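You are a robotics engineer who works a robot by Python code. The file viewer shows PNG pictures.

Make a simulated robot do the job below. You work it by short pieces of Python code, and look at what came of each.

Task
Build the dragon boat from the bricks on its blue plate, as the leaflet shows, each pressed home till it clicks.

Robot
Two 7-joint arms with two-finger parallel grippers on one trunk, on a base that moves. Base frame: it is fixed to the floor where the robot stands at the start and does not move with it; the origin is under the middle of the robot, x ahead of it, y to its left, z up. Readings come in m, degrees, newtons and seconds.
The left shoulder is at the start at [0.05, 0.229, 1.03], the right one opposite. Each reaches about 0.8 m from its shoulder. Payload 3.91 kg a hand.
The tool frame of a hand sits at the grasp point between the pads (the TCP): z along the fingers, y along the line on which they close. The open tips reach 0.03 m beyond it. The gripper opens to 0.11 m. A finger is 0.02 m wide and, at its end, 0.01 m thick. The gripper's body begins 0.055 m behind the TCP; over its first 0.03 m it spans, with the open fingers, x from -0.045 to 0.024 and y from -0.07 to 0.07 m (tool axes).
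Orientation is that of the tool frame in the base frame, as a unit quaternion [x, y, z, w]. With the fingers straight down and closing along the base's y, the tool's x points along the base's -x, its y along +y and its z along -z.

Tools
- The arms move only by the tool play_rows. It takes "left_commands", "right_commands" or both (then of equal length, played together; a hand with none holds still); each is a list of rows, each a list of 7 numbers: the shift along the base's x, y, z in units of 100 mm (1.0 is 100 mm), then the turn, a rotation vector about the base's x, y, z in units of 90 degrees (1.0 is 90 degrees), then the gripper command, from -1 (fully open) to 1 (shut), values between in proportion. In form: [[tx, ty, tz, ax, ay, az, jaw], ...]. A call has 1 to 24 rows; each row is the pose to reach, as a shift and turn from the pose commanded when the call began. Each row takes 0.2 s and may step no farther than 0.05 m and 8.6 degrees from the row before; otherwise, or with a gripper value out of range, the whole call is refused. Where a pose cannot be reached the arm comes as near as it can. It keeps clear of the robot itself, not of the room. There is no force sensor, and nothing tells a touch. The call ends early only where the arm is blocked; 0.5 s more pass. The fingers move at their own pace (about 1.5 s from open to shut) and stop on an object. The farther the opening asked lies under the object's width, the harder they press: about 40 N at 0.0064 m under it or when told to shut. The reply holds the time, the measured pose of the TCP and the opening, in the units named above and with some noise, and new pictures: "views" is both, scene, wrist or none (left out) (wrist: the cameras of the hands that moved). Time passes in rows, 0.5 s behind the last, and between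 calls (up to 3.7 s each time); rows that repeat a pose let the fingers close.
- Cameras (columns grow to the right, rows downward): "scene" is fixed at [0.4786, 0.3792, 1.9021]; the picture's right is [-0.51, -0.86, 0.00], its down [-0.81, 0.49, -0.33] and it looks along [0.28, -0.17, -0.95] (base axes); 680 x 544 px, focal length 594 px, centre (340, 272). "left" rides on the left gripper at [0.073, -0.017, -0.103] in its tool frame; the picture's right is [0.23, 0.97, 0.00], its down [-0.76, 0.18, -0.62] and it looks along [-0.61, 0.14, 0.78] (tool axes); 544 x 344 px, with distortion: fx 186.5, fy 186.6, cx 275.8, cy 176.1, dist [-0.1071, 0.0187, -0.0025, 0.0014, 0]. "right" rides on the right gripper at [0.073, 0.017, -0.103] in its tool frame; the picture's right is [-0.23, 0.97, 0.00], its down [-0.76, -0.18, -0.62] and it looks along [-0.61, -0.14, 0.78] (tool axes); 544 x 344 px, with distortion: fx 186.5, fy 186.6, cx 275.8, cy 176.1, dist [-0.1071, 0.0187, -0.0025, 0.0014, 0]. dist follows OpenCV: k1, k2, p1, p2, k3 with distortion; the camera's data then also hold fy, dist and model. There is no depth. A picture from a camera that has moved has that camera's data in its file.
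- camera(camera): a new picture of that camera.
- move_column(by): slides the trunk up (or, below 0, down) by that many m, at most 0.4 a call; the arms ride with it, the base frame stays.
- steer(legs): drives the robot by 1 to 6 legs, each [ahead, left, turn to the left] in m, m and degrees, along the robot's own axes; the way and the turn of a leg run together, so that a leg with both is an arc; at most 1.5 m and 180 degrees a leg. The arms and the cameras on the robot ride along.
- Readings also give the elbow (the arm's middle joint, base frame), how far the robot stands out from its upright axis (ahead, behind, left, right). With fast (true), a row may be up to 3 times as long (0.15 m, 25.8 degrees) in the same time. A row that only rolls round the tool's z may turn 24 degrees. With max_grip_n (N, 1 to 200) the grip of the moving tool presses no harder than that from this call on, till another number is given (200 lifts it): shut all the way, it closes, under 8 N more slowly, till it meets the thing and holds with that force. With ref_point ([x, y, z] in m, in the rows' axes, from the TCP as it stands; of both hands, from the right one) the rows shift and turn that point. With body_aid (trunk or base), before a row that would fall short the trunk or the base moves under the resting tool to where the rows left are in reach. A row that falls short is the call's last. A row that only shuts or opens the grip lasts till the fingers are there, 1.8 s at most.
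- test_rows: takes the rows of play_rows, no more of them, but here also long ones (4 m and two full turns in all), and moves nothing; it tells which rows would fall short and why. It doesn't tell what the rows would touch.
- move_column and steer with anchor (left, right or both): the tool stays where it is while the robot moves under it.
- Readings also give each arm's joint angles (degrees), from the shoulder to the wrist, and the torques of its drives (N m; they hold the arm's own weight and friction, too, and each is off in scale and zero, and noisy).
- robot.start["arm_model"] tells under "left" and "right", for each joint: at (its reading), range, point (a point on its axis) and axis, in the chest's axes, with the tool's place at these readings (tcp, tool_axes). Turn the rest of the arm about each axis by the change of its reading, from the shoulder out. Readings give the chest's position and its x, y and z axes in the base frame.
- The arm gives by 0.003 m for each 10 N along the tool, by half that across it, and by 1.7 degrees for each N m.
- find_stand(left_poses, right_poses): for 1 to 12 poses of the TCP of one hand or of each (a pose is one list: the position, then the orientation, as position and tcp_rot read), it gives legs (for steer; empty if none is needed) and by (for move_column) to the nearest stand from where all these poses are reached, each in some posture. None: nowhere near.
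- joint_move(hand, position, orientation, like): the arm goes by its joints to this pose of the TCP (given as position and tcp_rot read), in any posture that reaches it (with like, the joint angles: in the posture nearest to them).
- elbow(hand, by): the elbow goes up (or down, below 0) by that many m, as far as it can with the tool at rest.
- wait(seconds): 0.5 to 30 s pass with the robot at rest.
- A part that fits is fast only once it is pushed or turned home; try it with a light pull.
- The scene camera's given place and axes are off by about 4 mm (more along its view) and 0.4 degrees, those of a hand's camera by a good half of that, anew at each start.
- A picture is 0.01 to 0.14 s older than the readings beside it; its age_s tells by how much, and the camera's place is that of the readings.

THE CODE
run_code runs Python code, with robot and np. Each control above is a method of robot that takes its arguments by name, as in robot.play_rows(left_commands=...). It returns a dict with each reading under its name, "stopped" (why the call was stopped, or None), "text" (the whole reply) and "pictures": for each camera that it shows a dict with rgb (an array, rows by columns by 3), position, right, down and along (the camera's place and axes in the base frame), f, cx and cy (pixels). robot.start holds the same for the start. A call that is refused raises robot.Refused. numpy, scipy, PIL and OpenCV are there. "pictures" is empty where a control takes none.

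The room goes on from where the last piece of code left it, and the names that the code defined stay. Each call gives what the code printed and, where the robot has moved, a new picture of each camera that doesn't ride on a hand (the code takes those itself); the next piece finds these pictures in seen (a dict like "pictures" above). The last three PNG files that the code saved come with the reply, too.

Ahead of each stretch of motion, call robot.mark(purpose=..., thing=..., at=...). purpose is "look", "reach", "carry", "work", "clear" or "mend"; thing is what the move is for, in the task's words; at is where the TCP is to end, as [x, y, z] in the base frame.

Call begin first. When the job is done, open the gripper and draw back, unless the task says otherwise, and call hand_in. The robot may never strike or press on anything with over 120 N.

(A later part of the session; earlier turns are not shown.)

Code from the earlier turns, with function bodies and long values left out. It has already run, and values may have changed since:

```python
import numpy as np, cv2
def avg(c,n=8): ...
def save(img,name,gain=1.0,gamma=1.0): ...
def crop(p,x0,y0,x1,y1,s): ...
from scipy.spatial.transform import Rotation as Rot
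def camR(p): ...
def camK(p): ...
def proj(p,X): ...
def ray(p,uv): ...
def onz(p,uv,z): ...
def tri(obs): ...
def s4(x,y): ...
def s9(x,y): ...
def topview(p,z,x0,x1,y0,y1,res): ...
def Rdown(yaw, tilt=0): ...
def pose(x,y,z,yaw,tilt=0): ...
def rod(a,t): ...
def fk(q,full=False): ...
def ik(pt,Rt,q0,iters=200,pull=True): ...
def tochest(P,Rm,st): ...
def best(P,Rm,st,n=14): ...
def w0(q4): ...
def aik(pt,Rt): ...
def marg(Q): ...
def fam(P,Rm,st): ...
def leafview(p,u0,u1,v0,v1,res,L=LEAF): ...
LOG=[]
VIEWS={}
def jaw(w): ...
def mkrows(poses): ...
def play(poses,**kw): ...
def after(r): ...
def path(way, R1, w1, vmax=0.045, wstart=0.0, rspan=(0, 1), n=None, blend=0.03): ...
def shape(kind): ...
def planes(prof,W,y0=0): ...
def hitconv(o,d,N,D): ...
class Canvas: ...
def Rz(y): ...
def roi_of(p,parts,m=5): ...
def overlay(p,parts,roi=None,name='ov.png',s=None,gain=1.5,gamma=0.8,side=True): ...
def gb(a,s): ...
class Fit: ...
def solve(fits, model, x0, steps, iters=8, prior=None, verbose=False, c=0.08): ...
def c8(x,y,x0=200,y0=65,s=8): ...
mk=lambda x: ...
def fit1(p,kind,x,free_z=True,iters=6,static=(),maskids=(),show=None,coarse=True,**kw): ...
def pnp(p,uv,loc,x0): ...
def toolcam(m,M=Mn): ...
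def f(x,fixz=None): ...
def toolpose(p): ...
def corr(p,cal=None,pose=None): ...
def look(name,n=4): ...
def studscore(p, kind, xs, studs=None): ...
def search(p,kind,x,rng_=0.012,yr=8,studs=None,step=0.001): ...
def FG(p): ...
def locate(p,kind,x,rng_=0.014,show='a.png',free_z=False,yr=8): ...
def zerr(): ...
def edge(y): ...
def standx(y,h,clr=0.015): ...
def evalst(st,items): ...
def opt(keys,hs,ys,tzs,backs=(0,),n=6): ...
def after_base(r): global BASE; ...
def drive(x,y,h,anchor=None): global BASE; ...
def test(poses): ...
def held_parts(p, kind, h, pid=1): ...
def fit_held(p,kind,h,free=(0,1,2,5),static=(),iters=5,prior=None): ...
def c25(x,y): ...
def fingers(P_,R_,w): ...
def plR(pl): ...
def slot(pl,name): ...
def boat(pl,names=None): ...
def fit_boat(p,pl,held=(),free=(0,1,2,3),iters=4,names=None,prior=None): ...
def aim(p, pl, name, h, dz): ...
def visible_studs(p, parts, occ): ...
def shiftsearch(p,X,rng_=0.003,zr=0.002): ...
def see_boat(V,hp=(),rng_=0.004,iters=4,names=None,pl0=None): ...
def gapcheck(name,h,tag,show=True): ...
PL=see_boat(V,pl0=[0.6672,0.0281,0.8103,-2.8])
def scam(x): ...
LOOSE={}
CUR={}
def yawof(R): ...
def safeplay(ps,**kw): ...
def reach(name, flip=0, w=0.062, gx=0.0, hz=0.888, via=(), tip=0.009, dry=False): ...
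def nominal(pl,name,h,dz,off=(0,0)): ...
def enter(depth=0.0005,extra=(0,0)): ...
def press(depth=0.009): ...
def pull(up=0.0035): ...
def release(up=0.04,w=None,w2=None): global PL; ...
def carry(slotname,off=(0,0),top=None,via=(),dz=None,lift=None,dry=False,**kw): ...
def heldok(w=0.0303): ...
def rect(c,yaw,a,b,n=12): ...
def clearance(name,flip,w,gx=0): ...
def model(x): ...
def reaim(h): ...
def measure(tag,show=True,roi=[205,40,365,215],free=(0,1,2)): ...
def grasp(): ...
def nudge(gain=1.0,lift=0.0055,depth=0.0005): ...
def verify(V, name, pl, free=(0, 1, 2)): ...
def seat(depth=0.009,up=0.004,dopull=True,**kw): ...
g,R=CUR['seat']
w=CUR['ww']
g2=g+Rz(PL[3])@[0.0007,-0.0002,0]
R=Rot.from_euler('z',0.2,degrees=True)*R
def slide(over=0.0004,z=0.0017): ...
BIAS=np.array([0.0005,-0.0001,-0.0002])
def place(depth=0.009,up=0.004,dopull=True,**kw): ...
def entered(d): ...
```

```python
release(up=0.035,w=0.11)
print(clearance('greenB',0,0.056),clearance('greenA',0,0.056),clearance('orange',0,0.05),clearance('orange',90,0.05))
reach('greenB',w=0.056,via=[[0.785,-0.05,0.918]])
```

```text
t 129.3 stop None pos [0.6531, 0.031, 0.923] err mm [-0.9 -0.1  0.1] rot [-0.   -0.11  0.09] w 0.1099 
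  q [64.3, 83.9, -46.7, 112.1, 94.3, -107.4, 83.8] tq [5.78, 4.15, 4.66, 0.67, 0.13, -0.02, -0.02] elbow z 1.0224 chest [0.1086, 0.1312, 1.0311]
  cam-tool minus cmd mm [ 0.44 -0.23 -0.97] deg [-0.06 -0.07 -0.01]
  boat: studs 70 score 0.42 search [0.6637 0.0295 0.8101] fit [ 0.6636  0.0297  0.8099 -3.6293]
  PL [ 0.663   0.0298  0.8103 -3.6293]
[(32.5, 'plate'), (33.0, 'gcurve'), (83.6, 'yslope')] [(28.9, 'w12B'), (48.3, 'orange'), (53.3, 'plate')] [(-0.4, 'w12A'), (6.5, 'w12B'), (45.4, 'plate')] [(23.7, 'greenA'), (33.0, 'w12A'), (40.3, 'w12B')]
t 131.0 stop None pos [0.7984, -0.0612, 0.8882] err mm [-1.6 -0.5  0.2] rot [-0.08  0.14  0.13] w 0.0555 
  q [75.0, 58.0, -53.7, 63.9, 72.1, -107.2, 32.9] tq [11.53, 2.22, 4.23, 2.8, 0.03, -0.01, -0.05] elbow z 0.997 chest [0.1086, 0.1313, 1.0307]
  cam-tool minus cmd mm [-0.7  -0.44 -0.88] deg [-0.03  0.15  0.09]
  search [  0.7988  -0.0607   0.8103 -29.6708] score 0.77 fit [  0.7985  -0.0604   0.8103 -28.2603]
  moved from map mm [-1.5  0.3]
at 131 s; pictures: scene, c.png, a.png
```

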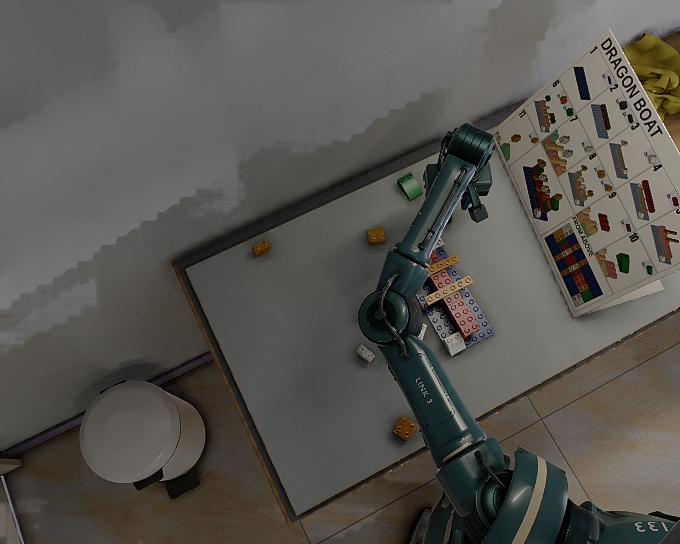

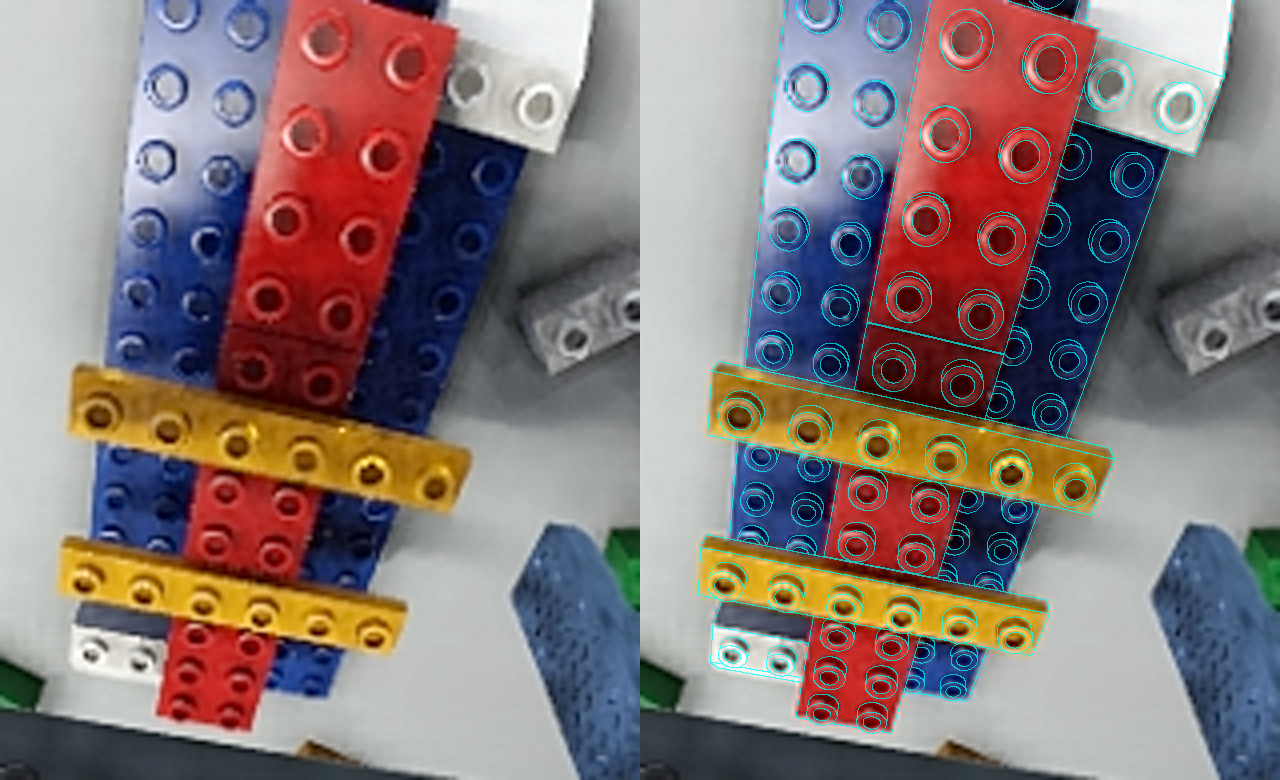

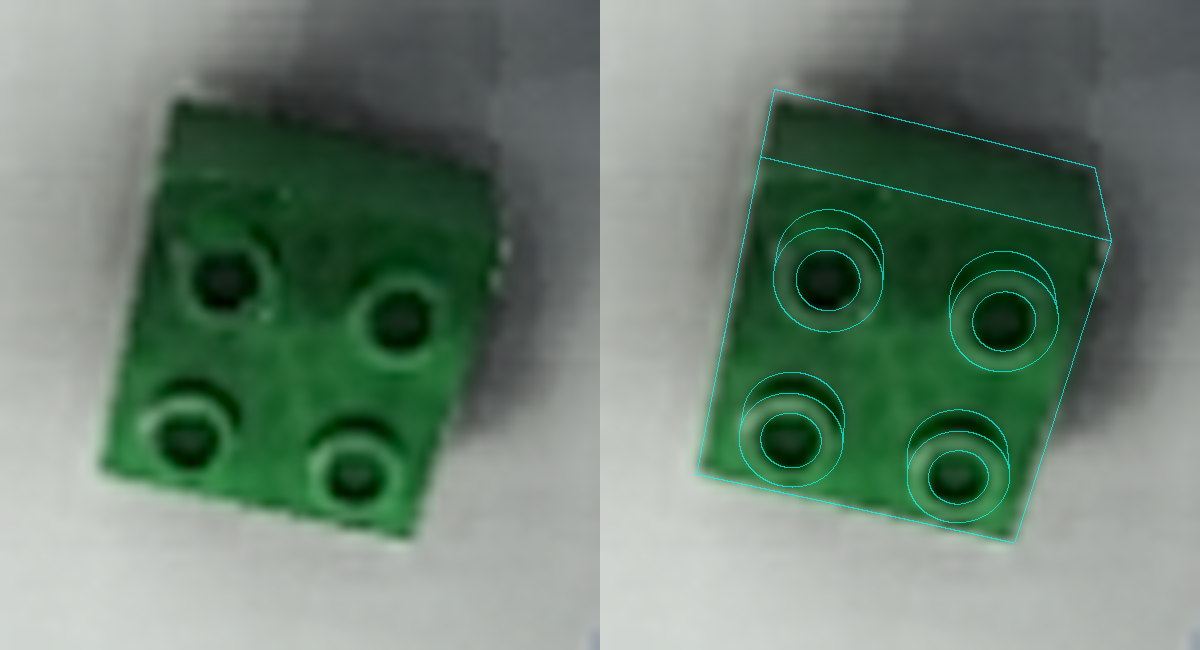

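```python
grasp()
if abs(LOG[-1]['w']-0.0304)<0.001: carry('greenF',top=0.925,lift=0.92)
```

```text
t 132.8 stop None pos [0.7979, -0.0601, 0.8504] err mm [-0.8  0.2  0.7] rot [-0.08  0.14  0.35] w 0.0303 
  q [69.9, 58.7, -53.6, 65.2, 72.4, -102.5, 33.0] tq [11.43, 2.91, 4.17, 2.49, 0.05, -0.14, -0.02] elbow z 0.9814 chest [0.1086, 0.1312, 1.0307]
  cam-tool minus cmd mm [-0.29 -0.27 -0.9 ] deg [0.05 0.15 0.35]
  search [  0.7983  -0.0611   0.8103 -28.2603] score 0.71 fit [  0.798   -0.0609   0.8103 -27.9713]
  held [-0.5  -0.3  39.46  0.    0.    0.01  0.  ]
  z in hand by readings 39.0
t 134.7 stop None pos [0.7416, 0.0238, 0.904] err mm [-0.8 -1.3 -0.5] rot [ 0.11 -0.    0.18] w 0.0303 
  q [65.4, 78.5, -49.2, 92.2, 85.5, -106.8, 67.5] tq [7.55, 4.16, 5.18, 1.54, 0.11, -0.02, -0.12] elbow z 1.0073 chest [0.1088, 0.1306, 1.0289]
  cam-tool minus cmd mm [ 0.57 -0.59 -1.  ] deg [ 0.11 -0.18  0.01]
  boat: studs 31 score 0.29 search [0.6635 0.0298 0.8121] fit [ 0.6637  0.0303  0.8108 -3.6873]
  held [-0.61 -0.25 39.51  0.    0.    0.    0.  ] to seat mm [-0.18  0.91 -8.35] yaw -0.09 e [-0.1 -0.9 -0.7]
at 135 s; pictures: scene, a.png, b.png
```

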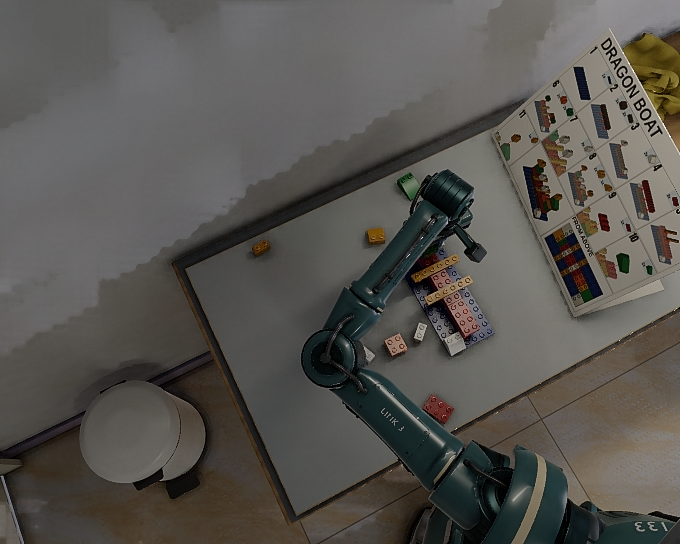

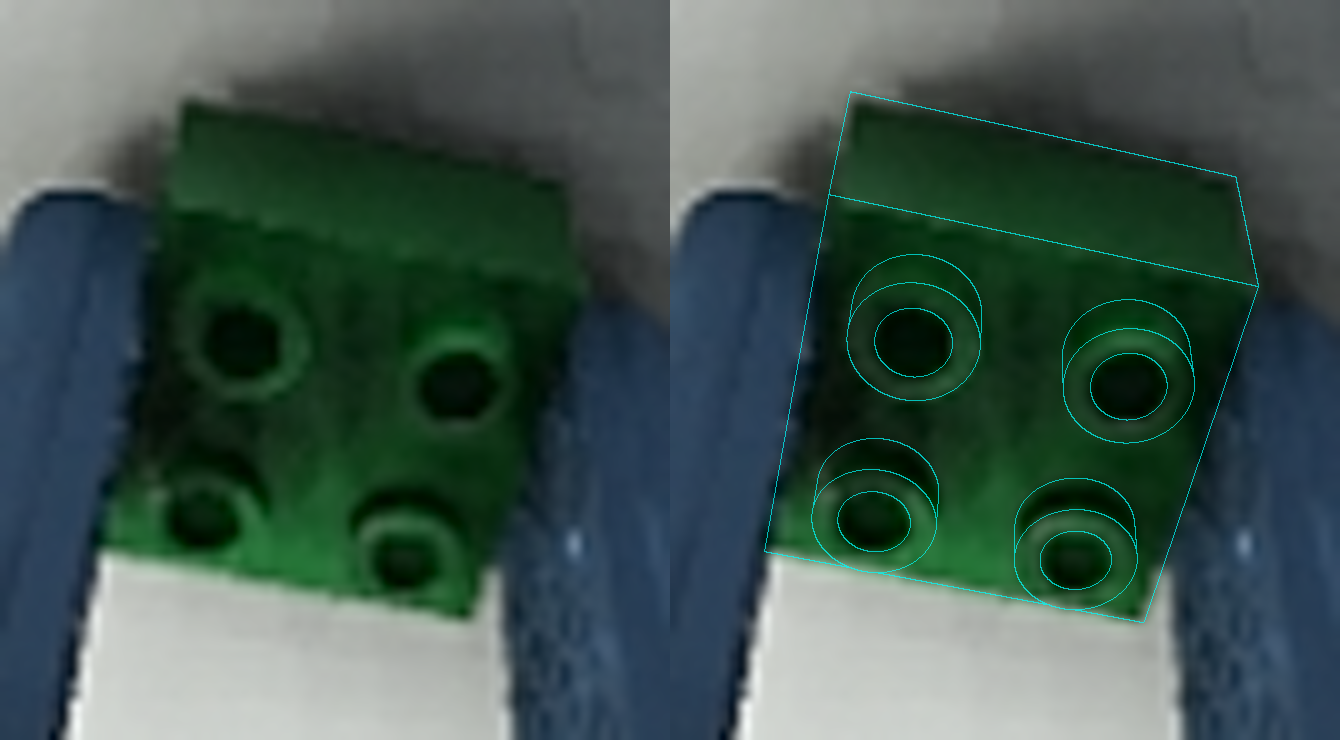

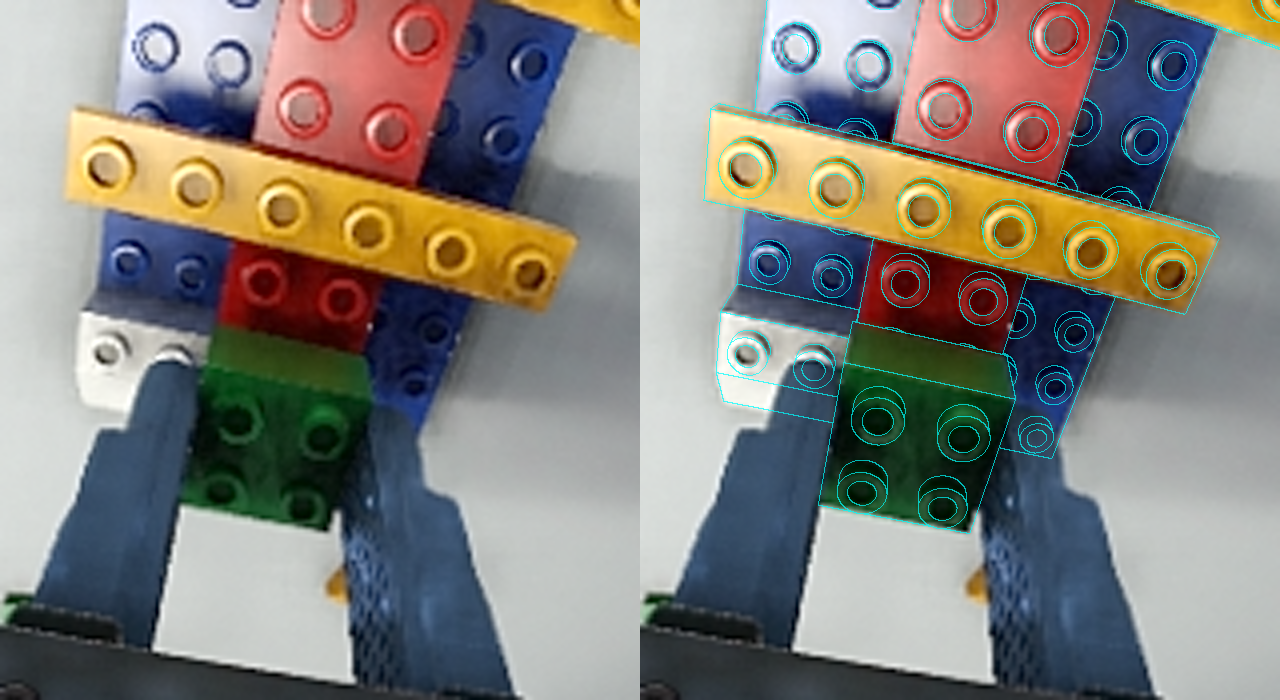

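```python
ok=place(depth=0.008)
```

```text
t 135.6 stop None pos [0.7422, 0.0263, 0.8986] err mm [-0.5  0.7  3.2] rot [-0.   -0.11  0.27] w 0.0303 
  q [64.4, 78.9, -49.4, 92.6, 85.5, -105.5, 67.4] tq [5.87, 3.43, 3.55, 1.27, 0.23, 0.02, -0.07] elbow z 1.0098 chest [0.1075, 0.1303, 1.0291]
  cam-tool minus cmd mm [ 0.22 -0.95  3.05] deg [ 0.03 -0.35  0.16]
  boat: studs 31 score 0.29 search [0.6635 0.029  0.8128] fit [ 0.6637  0.0295  0.8117 -3.6469]
  held [-0.5  -0.25 39.44  0.    0.    0.    0.  ] to seat mm [-0.12  0.08 -2.5 ] yaw -0.11 e [-0.1 -0.1  3.1]
t 136.2 stop None pos [0.7421, 0.025, 0.894] err mm [-0.6 -0.6  6.1] rot [-0.13 -0.34  0.15] w 0.0303 
  q [63.8, 79.2, -49.5, 92.7, 85.5, -104.6, 67.4] tq [2.84, 2.36, 1.38, 0.5, 0.08, -0.04, -0.05] elbow z 1.0081 chest [0.1072, 0.1302, 1.0291]
  cam-tool minus cmd mm [0.37 0.84 6.65] deg [-0.16 -0.38  0.19]
  boat: studs 30 score 0.29 search [0.6638 0.0308 0.8118] fit [ 0.6638  0.0311  0.8114 -3.5807]
  held [-0.48 -0.29 39.46  0.    0.    0.    0.  ] to seat mm [-0.2   0.08  1.09] yaw -0.07 e [-0.1  0.1  6.4]
  drop mm 3.6
t 137.0 stop None pos [0.7426, 0.0255, 0.8988] err mm [-0.1 -0.1 -1.1] rot [ 0.1  -0.35  0.15] w 0.0303 
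  q [64.4, 78.9, -49.2, 92.6, 85.4, -105.7, 67.4] tq [8.39, 3.69, 5.86, 1.19, 0.01, -0.13, -0.05] elbow z 1.0098 chest [0.108, 0.1301, 1.0288]
  cam-tool minus cmd mm [ 0.92 -0.37 -2.16] deg [ 0.05 -0.34  0.05]
  boat: studs 31 score 0.25 search [0.6648 0.0298 0.8131] fit [ 0.6644  0.0301  0.8135 -3.5699]
  held [-0.44 -0.31 39.41  0.    0.    0.    0.  ] to seat mm [-0.09  0.22 -0.05] yaw 0.08 e [ 0.4 -0.2 -1.6]
  plate z rise mm 3.2
CAME FREE
CHECK
at 137 s; pictures: scene, b.png
```

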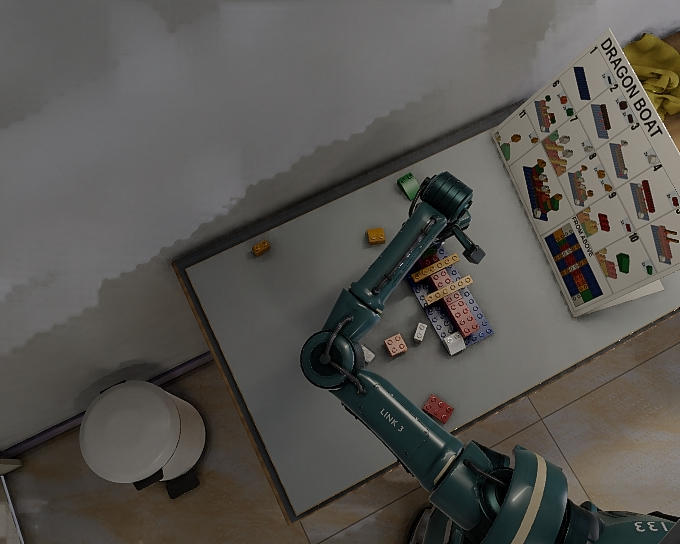

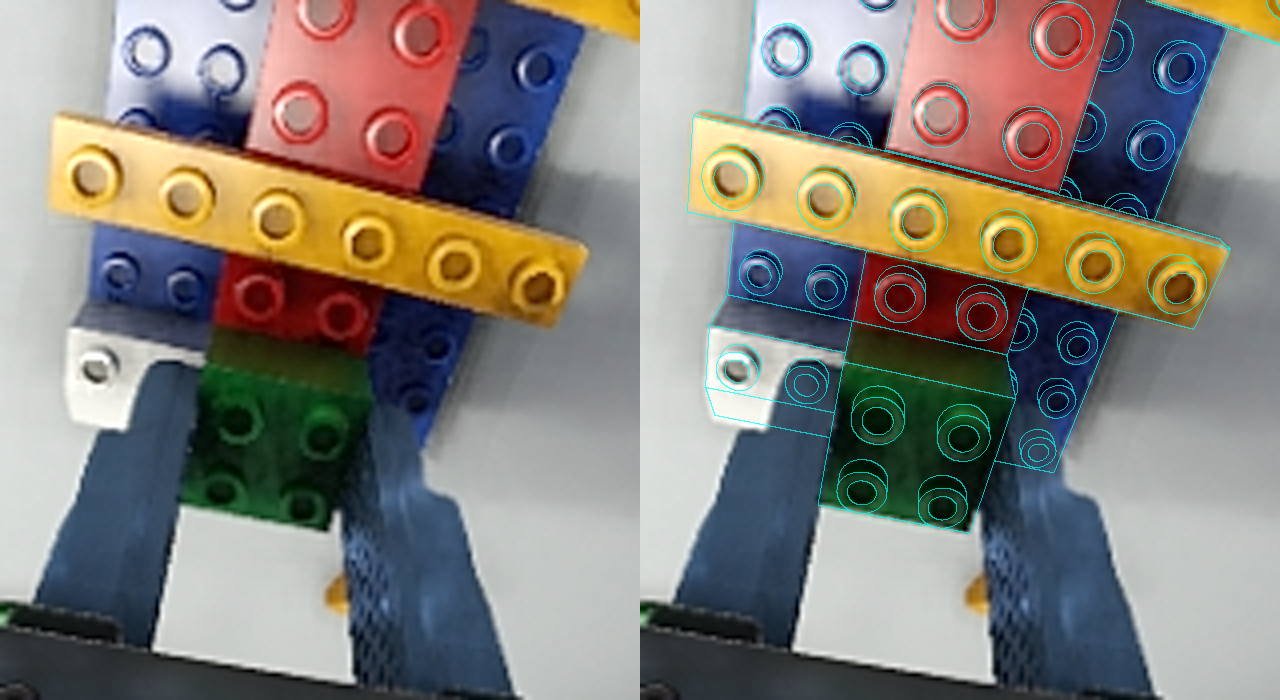

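```python
def rel6(tag,pl0):
    V=VIEWS[CUR['name']+'_'+tag];k=CUR['kind'];hp=held_parts(V,k,CUR['h'],pid=2)
    p6=fit_boat(V,np.r_[pl0[:4],0,0],hp,free=range(6),iters=5)
    d=aim(V,p6,CUR['slot'],CUR['h'],0)[2];print(tag,np.round(p6,4),'to seat',np.round(d*1000,2));return p6
p1=rel6('press',[0.6638,0.0311,0.8114,-3.58]);p2=rel6('pull',CUR['pl'])
a=crop(VIEWS['greenB_press'],230,90,320,175,7);b=crop(VIEWS['greenB_pull'],230,90,320,175,7)
save(np.hstack([a,b]),'a.png',1.8,0.8)
```

```text
press [ 0.6635  0.0313  0.8116 -3.5148  0.3709  0.4283] to seat [-0.13  0.13  0.57]
pull [ 0.6649  0.0305  0.8132 -3.6482  0.4875 -0.7211] to seat [-0.09  0.1   0.58]
at 137 s; pictures: a.png
```

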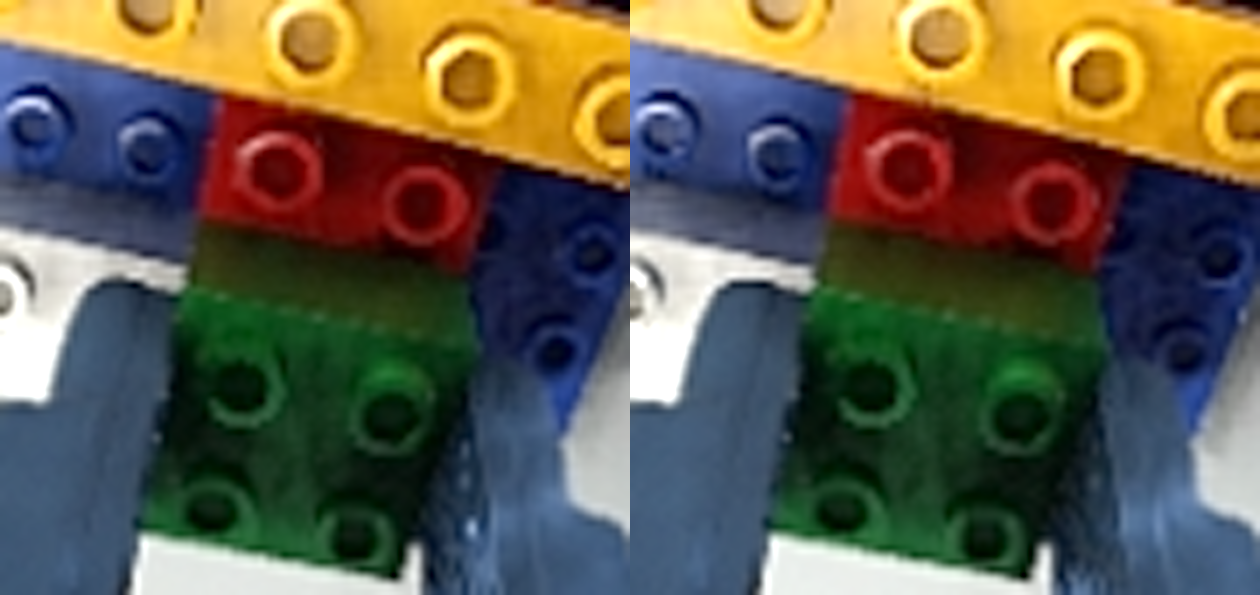

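```python
def gap6():
    V=CUR['V'];hp=held_parts(V,CUR['kind'],CUR['h'],pid=2)
    p6=fit_boat(V,np.r_[CUR['pl'][:4],0.3,0.3],hp,free=range(6),iters=4)
    d=aim(V,p6,CUR['slot'],CUR['h'],0)[2];print('  6dof',np.round(p6,4),'to seat',np.round(d*1000,2));return d
def seat(depth=0.009,up=0.004,dopull=True,**kw):
    d0=CUR['d']
    if not entered(d0): print('NOT ENTERED');return False
    d=press(depth);print('  drop mm',round((d[2]-d0[2])*1000,2))
    if d[2]<-0.0013 or (d[2]-d0[2]<0.0019 and d[2]<-0.0005): print('NOT FLUSH');return False
    if dopull:
        keep=dict(CUR)
        d2=pull(up)
        if d2[2]<d[2]-0.0008:
            b=gap6();now=dict(CUR);CUR.update(keep);a=gap6();CUR.update(now)
            if b[2]<a[2]-0.0008: print('CAME FREE');return False
    return True
release(up=0.036)
reach('greenA',w=0.056,via=[[0.707,0.145,0.925]])
```

```text
t 138.4 stop None pos [0.7444, 0.0241, 0.932] err mm [ 1.7 -1.5  0.1] rot [ 0.1  -0.35  0.15] w 0.0513 
  q [68.6, 76.8, -46.9, 90.7, 84.8, -112.2, 67.2] tq [8.41, 3.53, 5.0, 1.62, 0.09, -0.15, -0.02] elbow z 1.008 chest [0.1088, 0.1297, 1.0279]
  cam-tool minus cmd mm [ 1.66 -0.56  0.41] deg [-0.01 -0.33  0.22]
  boat: studs 39 score 0.31 search [0.6644 0.0291 0.8121] fit [ 0.6644  0.0296  0.8112 -3.6628]
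  PL [ 0.6638  0.0295  0.8103 -3.6628]
t 139.8 stop None pos [0.7012, 0.1688, 0.887] err mm [ 0.1 -1.1 -1. ] rot [ 0.01 -0.11 -0.01] w 0.0563 
  q [63.9, 111.7, -63.7, 112.4, 99.2, -88.1, 73.7] tq [1.58, 4.57, 5.36, -0.02, -0.06, -0.16, -0.04] elbow z 1.0856 chest [0.1088, 0.1297, 1.0337]
  cam-tool minus cmd mm [ 1.08 -2.12 -0.08] deg [ 0.02 -0.09 -0.04]
  search [ 0.7028  0.1697  0.8103 13.2601] score 0.72 fit [ 0.7026  0.1695  0.8103 11.5184]
  moved from map mm [ 1.5 -0.4]
at 140 s; pictures: scene, c.png, a.png
```

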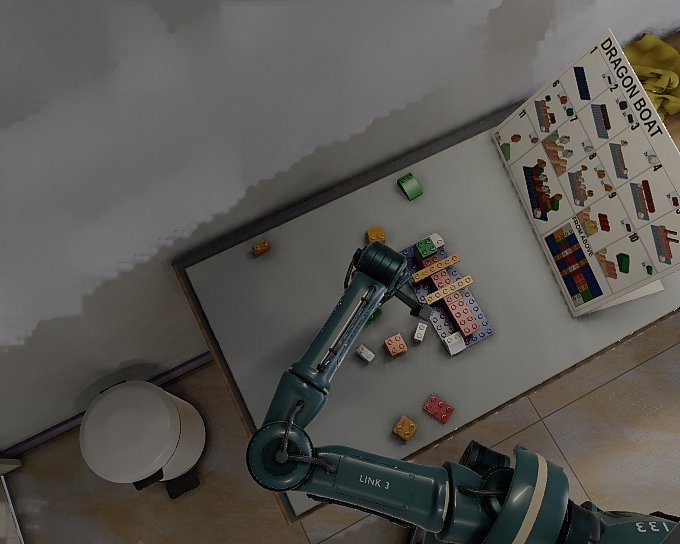

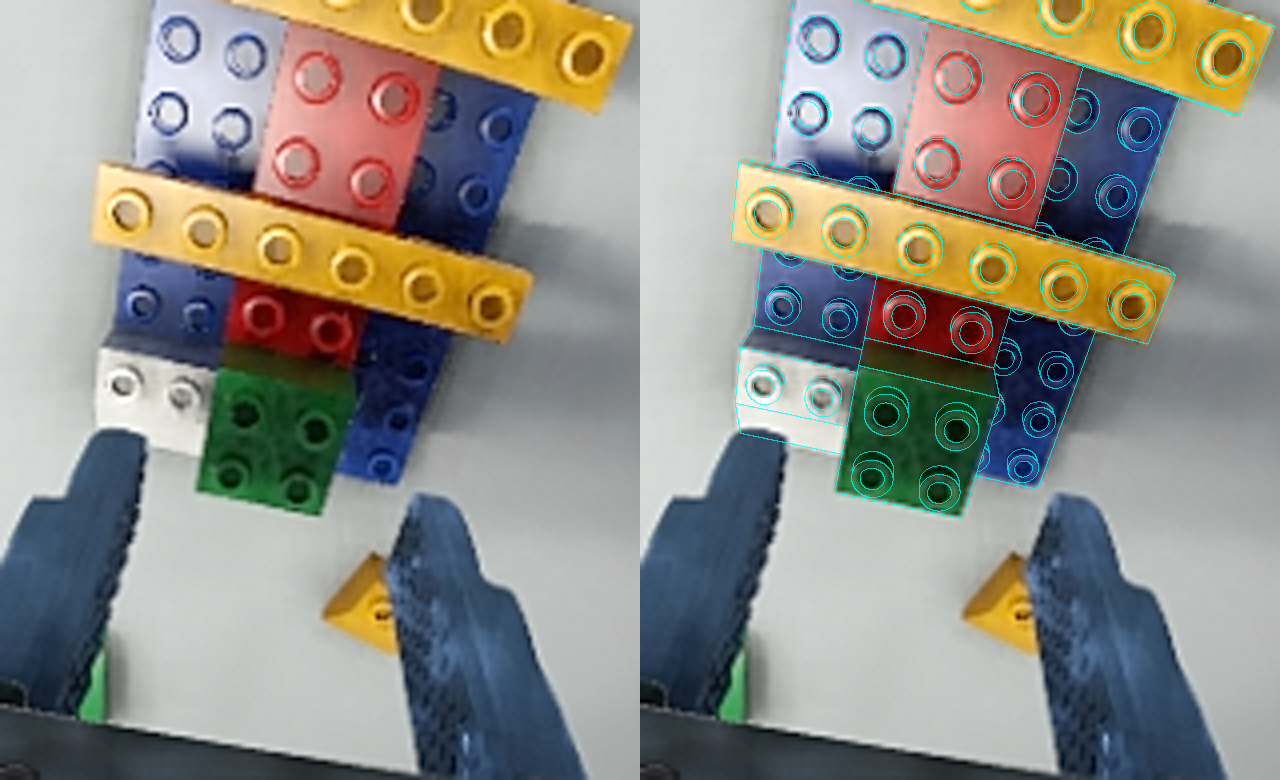

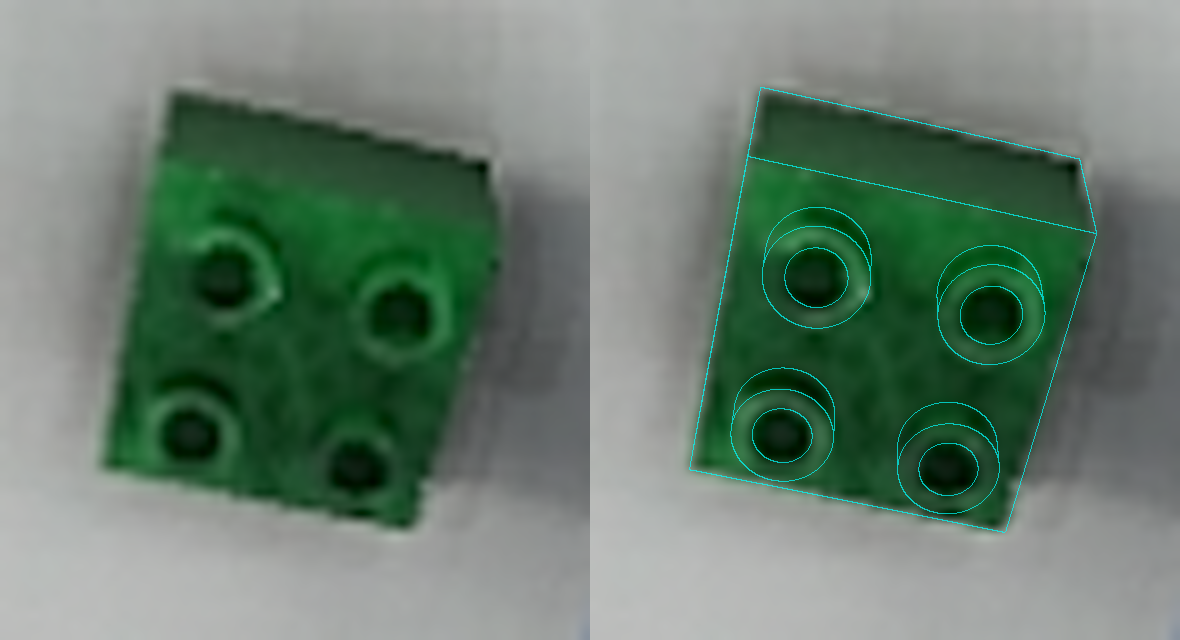

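```python
grasp()
if abs(LOG[-1]['w']-0.0304)<0.001: carry('greenN',top=0.928,lift=0.922)
```

```text
t 141.6 stop None pos [0.7008, 0.1697, 0.8506] err mm [-1.5 -0.4  0.9] rot [0.  0.  0.3] w 0.0307 
  q [61.8, 111.6, -69.2, 112.8, 97.0, -80.9, 73.9] tq [2.12, 4.89, 5.08, -0.12, 0.07, -0.08, -0.04] elbow z 1.0849 chest [0.1088, 0.1297, 1.0337]
  cam-tool minus cmd mm [ 0.77  0.51 -0.88] deg [ 0.14 -0.12  0.17]
  search [ 0.7021  0.17    0.8103 11.0184] score 0.63 fit [ 0.7017  0.17    0.8103 11.3236]
  held [ 0.59 -0.09 40.18  0.    0.   -0.02  0.  ]
  z in hand by readings 39.11
t 144.0 stop None pos [0.5842, 0.0337, 0.9045] err mm [-0.4 -0.9 -0.7] rot [ 0.23 -0.01  0.01] w 0.0307 
  q [61.5, 85.5, -46.6, 126.7, 97.2, -103.5, 97.2] tq [5.45, 3.82, 4.35, -0.11, -0.01, 0.03, -0.1] elbow z 1.0256 chest [0.1089, 0.1299, 1.0308]
  cam-tool minus cmd mm [-1.28 -0.56 -1.26] deg [ 0.19 -0.14 -0.04]
  boat: studs 18 score 0.41 search [0.6633 0.0295 0.8108] fit [ 0.6634  0.0296  0.8101 -3.7641]
  held [ 0.71 -0.17 39.55  0.    0.    0.    0.  ] to seat mm [ 0.82  0.84 -9.45] yaw -0.04 e [-0.8 -0.7 -1. ]
at 144 s; pictures: scene, a.png, b.png
```

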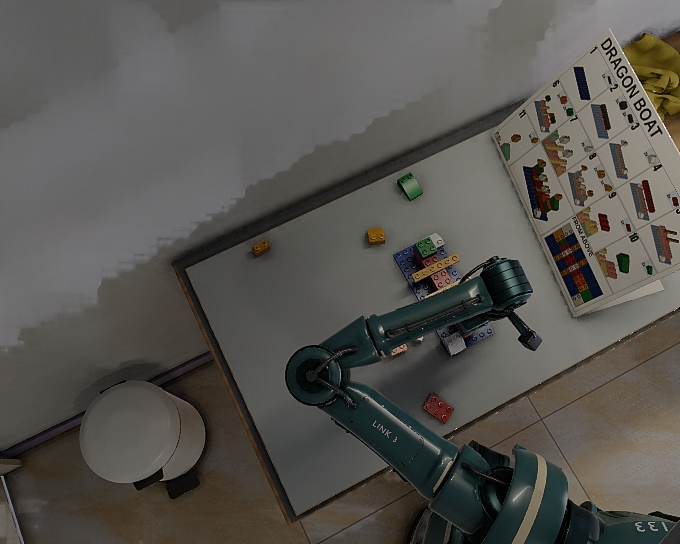

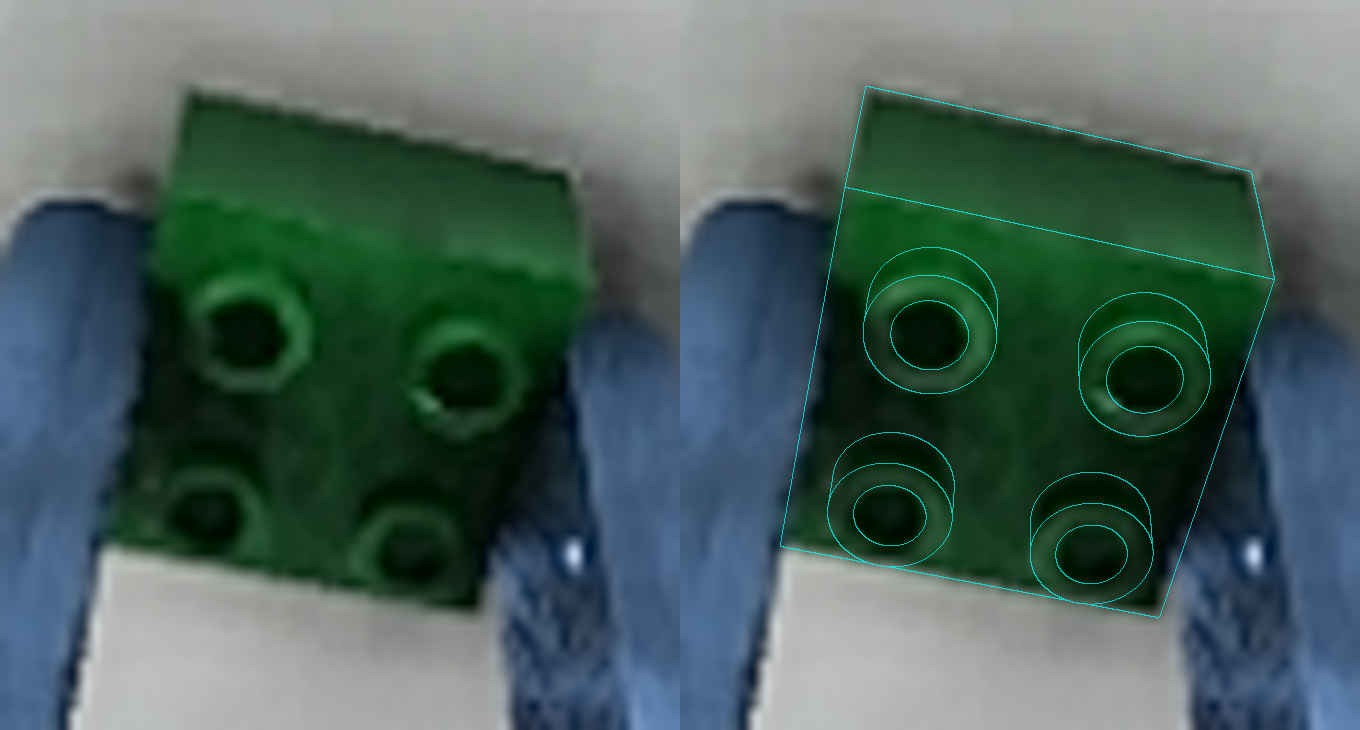

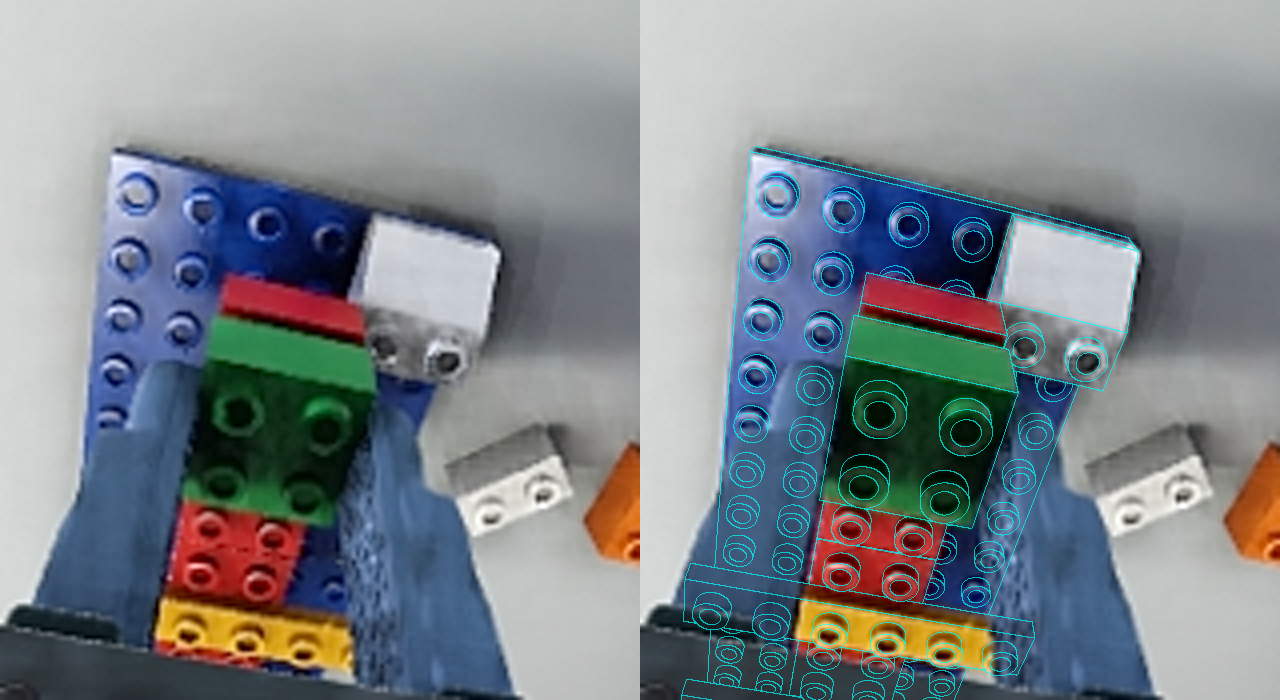

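```python
BIAS=np.array([0.00015,-0.0002,-0.0002])
ok=place(depth=0.008,up=0.0035)
```

```text
t 144.9 stop None pos [0.584, 0.0346, 0.8979] err mm [-1.3 -0.4  2.9] rot [ 0.11 -0.23  0.05] w 0.0307 
  q [60.3, 86.3, -47.3, 126.9, 96.2, -101.7, 96.6] tq [3.09, 3.42, 2.25, 0.91, -0.09, 0.15, -0.03] elbow z 1.0251 chest [0.1092, 0.131, 1.03]
  cam-tool minus cmd mm [0.04 0.14 2.31] deg [ 0.04 -0.25  0.09]
  boat: studs 19 score 0.47 search [0.6643 0.0295 0.8108] fit [ 0.6641  0.0297  0.8106 -3.7214]
  held [ 0.54 -0.16 39.65  0.    0.    0.    0.  ] to seat mm [-0.69 -0.14 -2.32] yaw -0.09 e [-0.7 -0.1  2.6]
t 145.5 stop None pos [0.5847, 0.035, 0.8936] err mm [-0.6  0.   6.1] rot [-0.01 -0.46  0.05] w 0.0307 
  q [59.8, 86.5, -47.6, 127.0, 95.8, -100.9, 96.4] tq [0.34, 2.78, -0.32, -0.1, -0.56, 0.38, -0.07] elbow z 1.0252 chest [0.1087, 0.1312, 1.03]
  cam-tool minus cmd mm [0.54 0.69 5.46] deg [-0.03 -0.31  0.07]
  boat: studs 16 score 0.49 search [0.6648 0.0302 0.8093] fit [ 0.6647  0.0303  0.8091 -3.836 ]
  held [ 0.55 -0.13 39.68  0.    0.    0.    0.  ] to seat mm [-0.69  0.01  0.62] yaw -0.18 e [-0.1  0.4  5.8]
  drop mm 2.95
t 146.4 stop None pos [0.5862, 0.0323, 0.8984] err mm [ 0.9 -2.7 -0.6] rot [0.35 0.1  0.05] w 0.0307 
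  q [60.4, 85.8, -47.0, 126.3, 96.5, -102.3, 96.4] tq [6.12, 4.29, 4.64, 0.36, -0.06, 0.04, -0.1] elbow z 1.0215 chest [0.1092, 0.1289, 1.0299]
  cam-tool minus cmd mm [ 1.03 -1.39 -1.7 ] deg [0.23 0.09 0.03]
  boat: studs 19 score 0.47 search [0.6648 0.0285 0.8131] fit [ 0.6647  0.0284  0.8128 -3.9616]
  held [ 0.5  -0.16 39.7   0.    0.    0.    0.  ] to seat mm [-0.88  0.23 -0.04] yaw -0.27 e [ 0.9 -2.  -1.2]
  plate z rise mm 2.5
OK
at 146 s; pictures: scene, b.png
```

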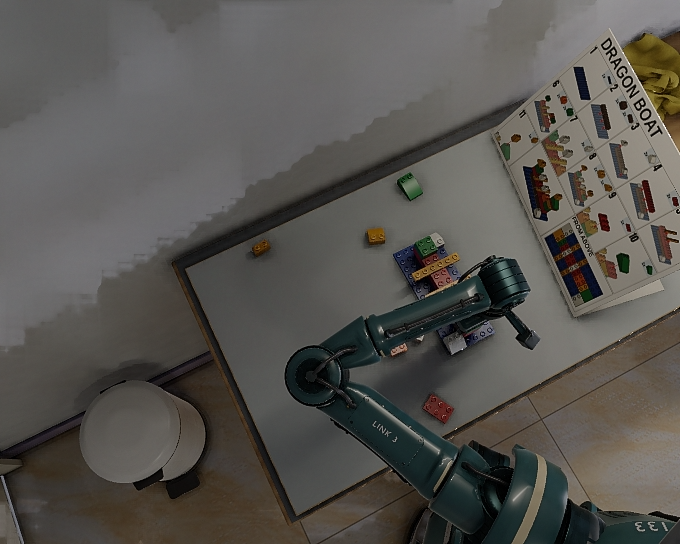

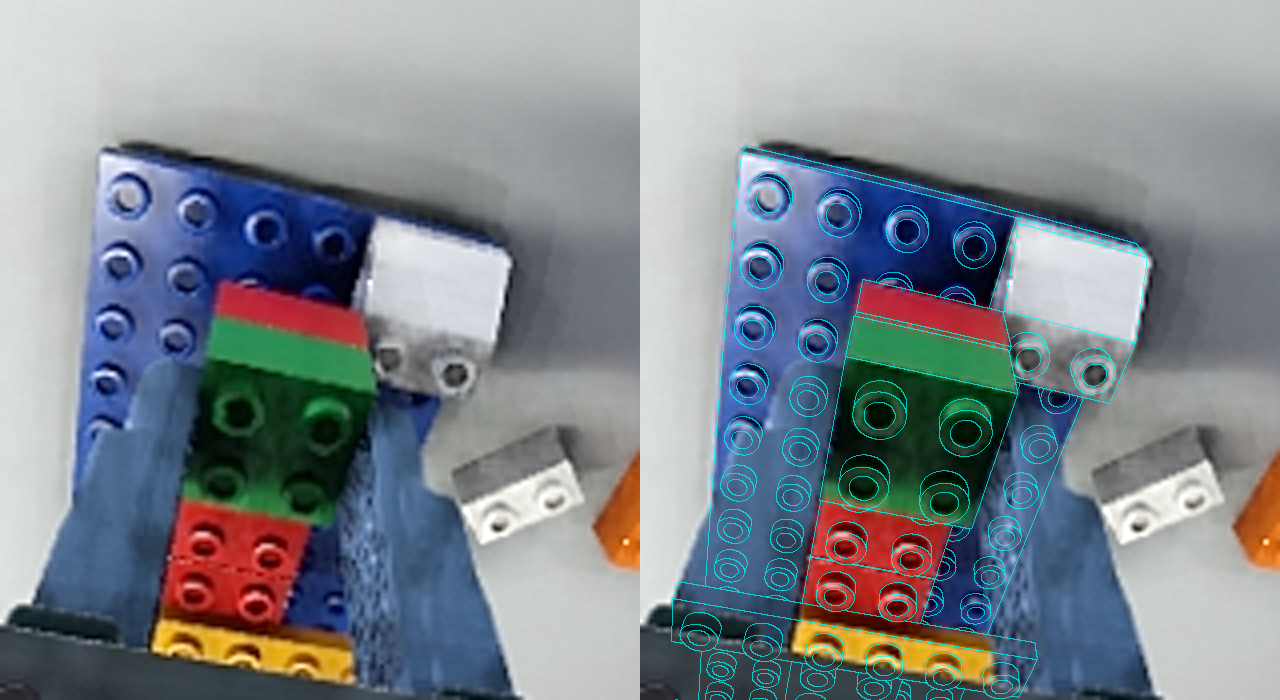

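```python
release(up=0.036)
LOOSE['orange'][3]-=90
print(clearance('orange',0,0.056))
reach('orange',w=0.056,via=[[0.62,0.15,0.925]],dry=True)
reach('orange',w=0.056,via=[[0.62,0.15,0.925]])
```

```text
t 148.0 stop None pos [0.5849, 0.034, 0.9324] err mm [-0.4 -1.   0.9] rot [-0.   -0.11  0.17] w 0.0513 
  q [64.3, 83.7, -43.3, 124.9, 100.2, -108.9, 97.8] tq [5.67, 2.52, 4.08, -0.28, -0.01, -0.14, -0.02] elbow z 1.0252 chest [0.109, 0.1289, 1.03]
  cam-tool minus cmd mm [-0.67 -1.69  0.63] deg [ 0.1  -0.03  0.14]
  boat: studs 45 score 0.36 search [0.6642 0.0274 0.8098] fit [ 0.6638  0.0275  0.8103 -3.7966]
  PL [ 0.6641  0.0283  0.8103 -3.7966]
[(35.0, 'w12A'), (41.7, 'w12B'), (68.0, 'red23')]
14 every row is in reach
t 151.4 stop None pos [0.6241, 0.163, 0.8879] err mm [ 0.9  0.2 -0.1] rot [-0.07  0.25  0.21] w 0.0565 
  q [68.0, 117.3, -65.5, 129.2, 100.8, -87.4, -21.3] tq [1.41, 3.69, 4.43, -0.22, 0.09, -0.18, -0.05] elbow z 1.087 chest [0.1094, 0.1297, 1.031]
  cam-tool minus cmd mm [ 1.27 -0.62 -0.81] deg [0.05 0.2  0.19]
  search [  0.6244   0.1616   0.8103 -96.9912] score 0.55 fit [  0.6244   0.1625   0.8103 -94.197 ]
  moved from map mm [ 1.2 -0.3]
at 151 s; pictures: scene, c.png, a.png
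```

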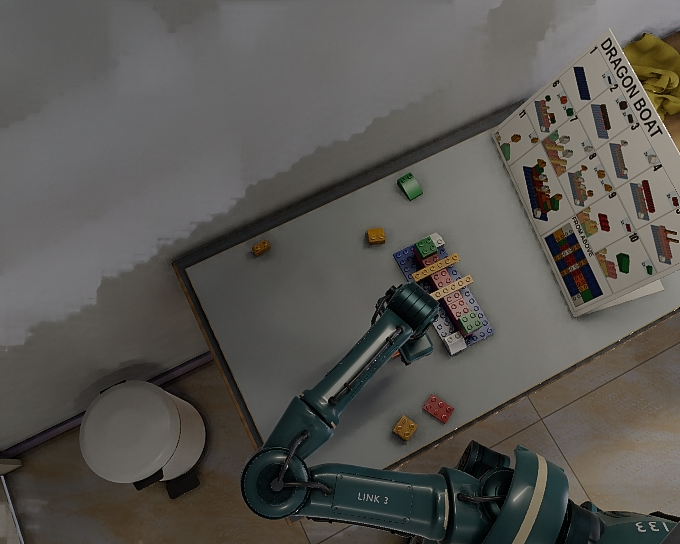

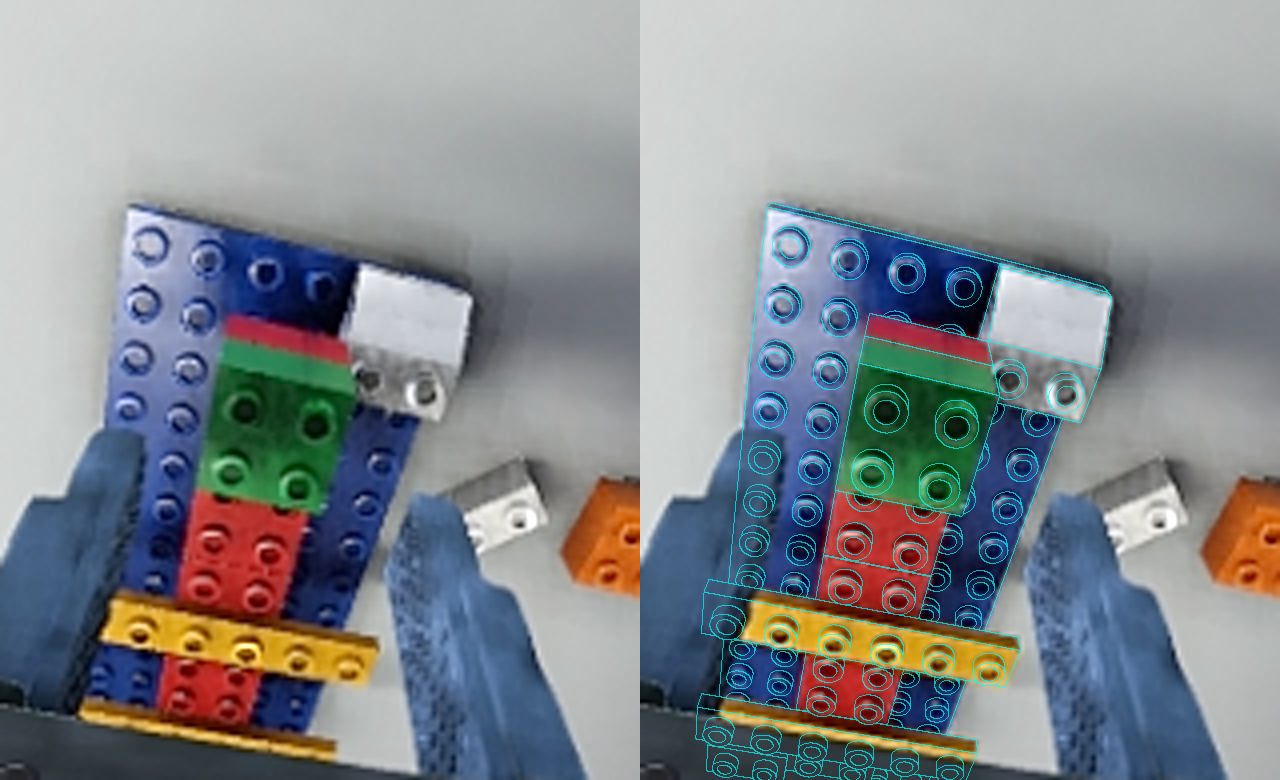

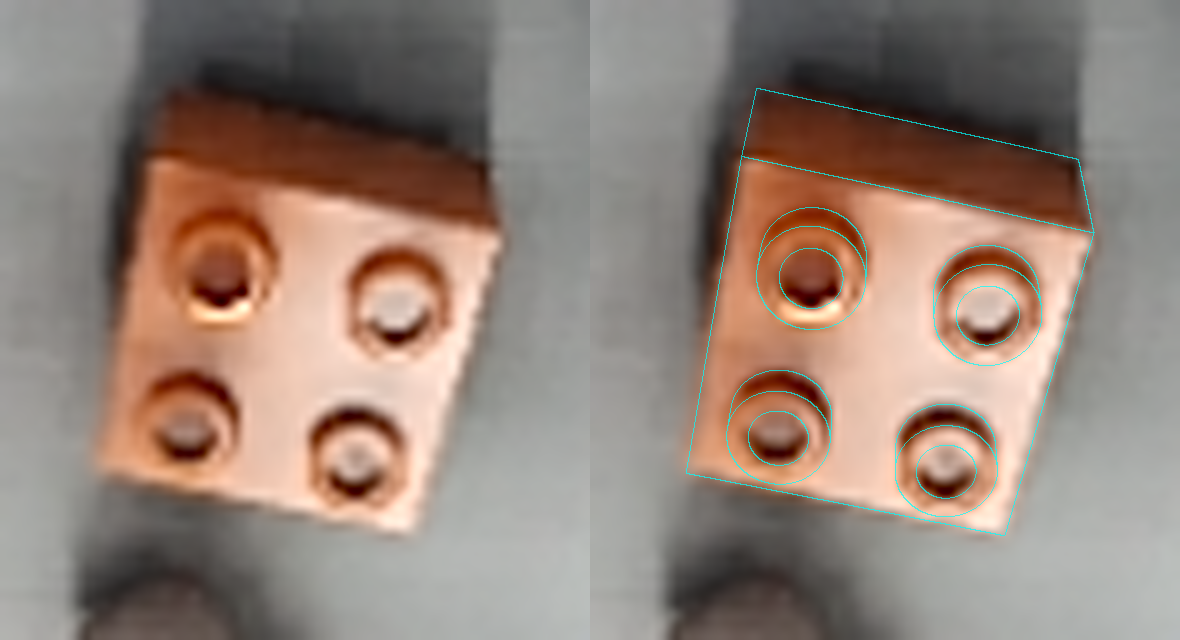

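```python
grasp()
if abs(LOG[-1]['w']-0.0304)<0.001: carry('orange',off=(0.004,0),top=0.934,lift=0.922)
```

```text
t 153.3 stop None pos [0.6232, 0.161, 0.8491] err mm [-0.9 -1.7 -0.6] rot [-0.07  0.25 -0.1 ] w 0.0306 
  q [65.3, 116.9, -70.7, 129.8, 96.7, -80.7, -20.4] tq [1.04, 3.55, 4.05, 0.03, 0.0, -0.12, -0.04] elbow z 1.084 chest [0.108, 0.1295, 1.0265]
  cam-tool minus cmd mm [ 0.27 -0.91 -1.28] deg [-0.03  0.07 -0.16]
  search [  0.6239   0.162    0.8103 -95.197 ] score 0.7 fit [  0.6242   0.1628   0.8103 -94.6763]
  held [ 1.27 -0.3  37.67  0.    0.    0.31  0.  ]
  z in hand by readings 38.16
t 157.6 stop None pos [0.6218, 0.0321, 0.9019] err mm [ 0.3  0.7 -0.8] rot [-0.01 -0.23 -0.3 ] w 0.0306 
  q [58.8, 85.6, -45.4, 119.8, 94.6, -102.8, 89.8] tq [5.74, 4.67, 4.5, 0.47, 0.02, -0.04, -0.03] elbow z 1.0228 chest [0.1089, 0.1312, 1.0313]
  cam-tool minus cmd mm [-1.27 -0.56 -2.11] deg [ 0.04 -0.19 -0.26]
  boat: studs 30 score 0.44 search [0.6638 0.0278 0.8106] fit [ 0.6638  0.0282  0.81   -3.7453]
  held [ 1.34 -0.29 38.01  0.    0.    0.    0.  ] to seat mm [-3.04  0.45 -7.73] yaw -0.0 e [-0.5  0.  -1.4]
at 158 s; pictures: scene, a.png, b.png
```

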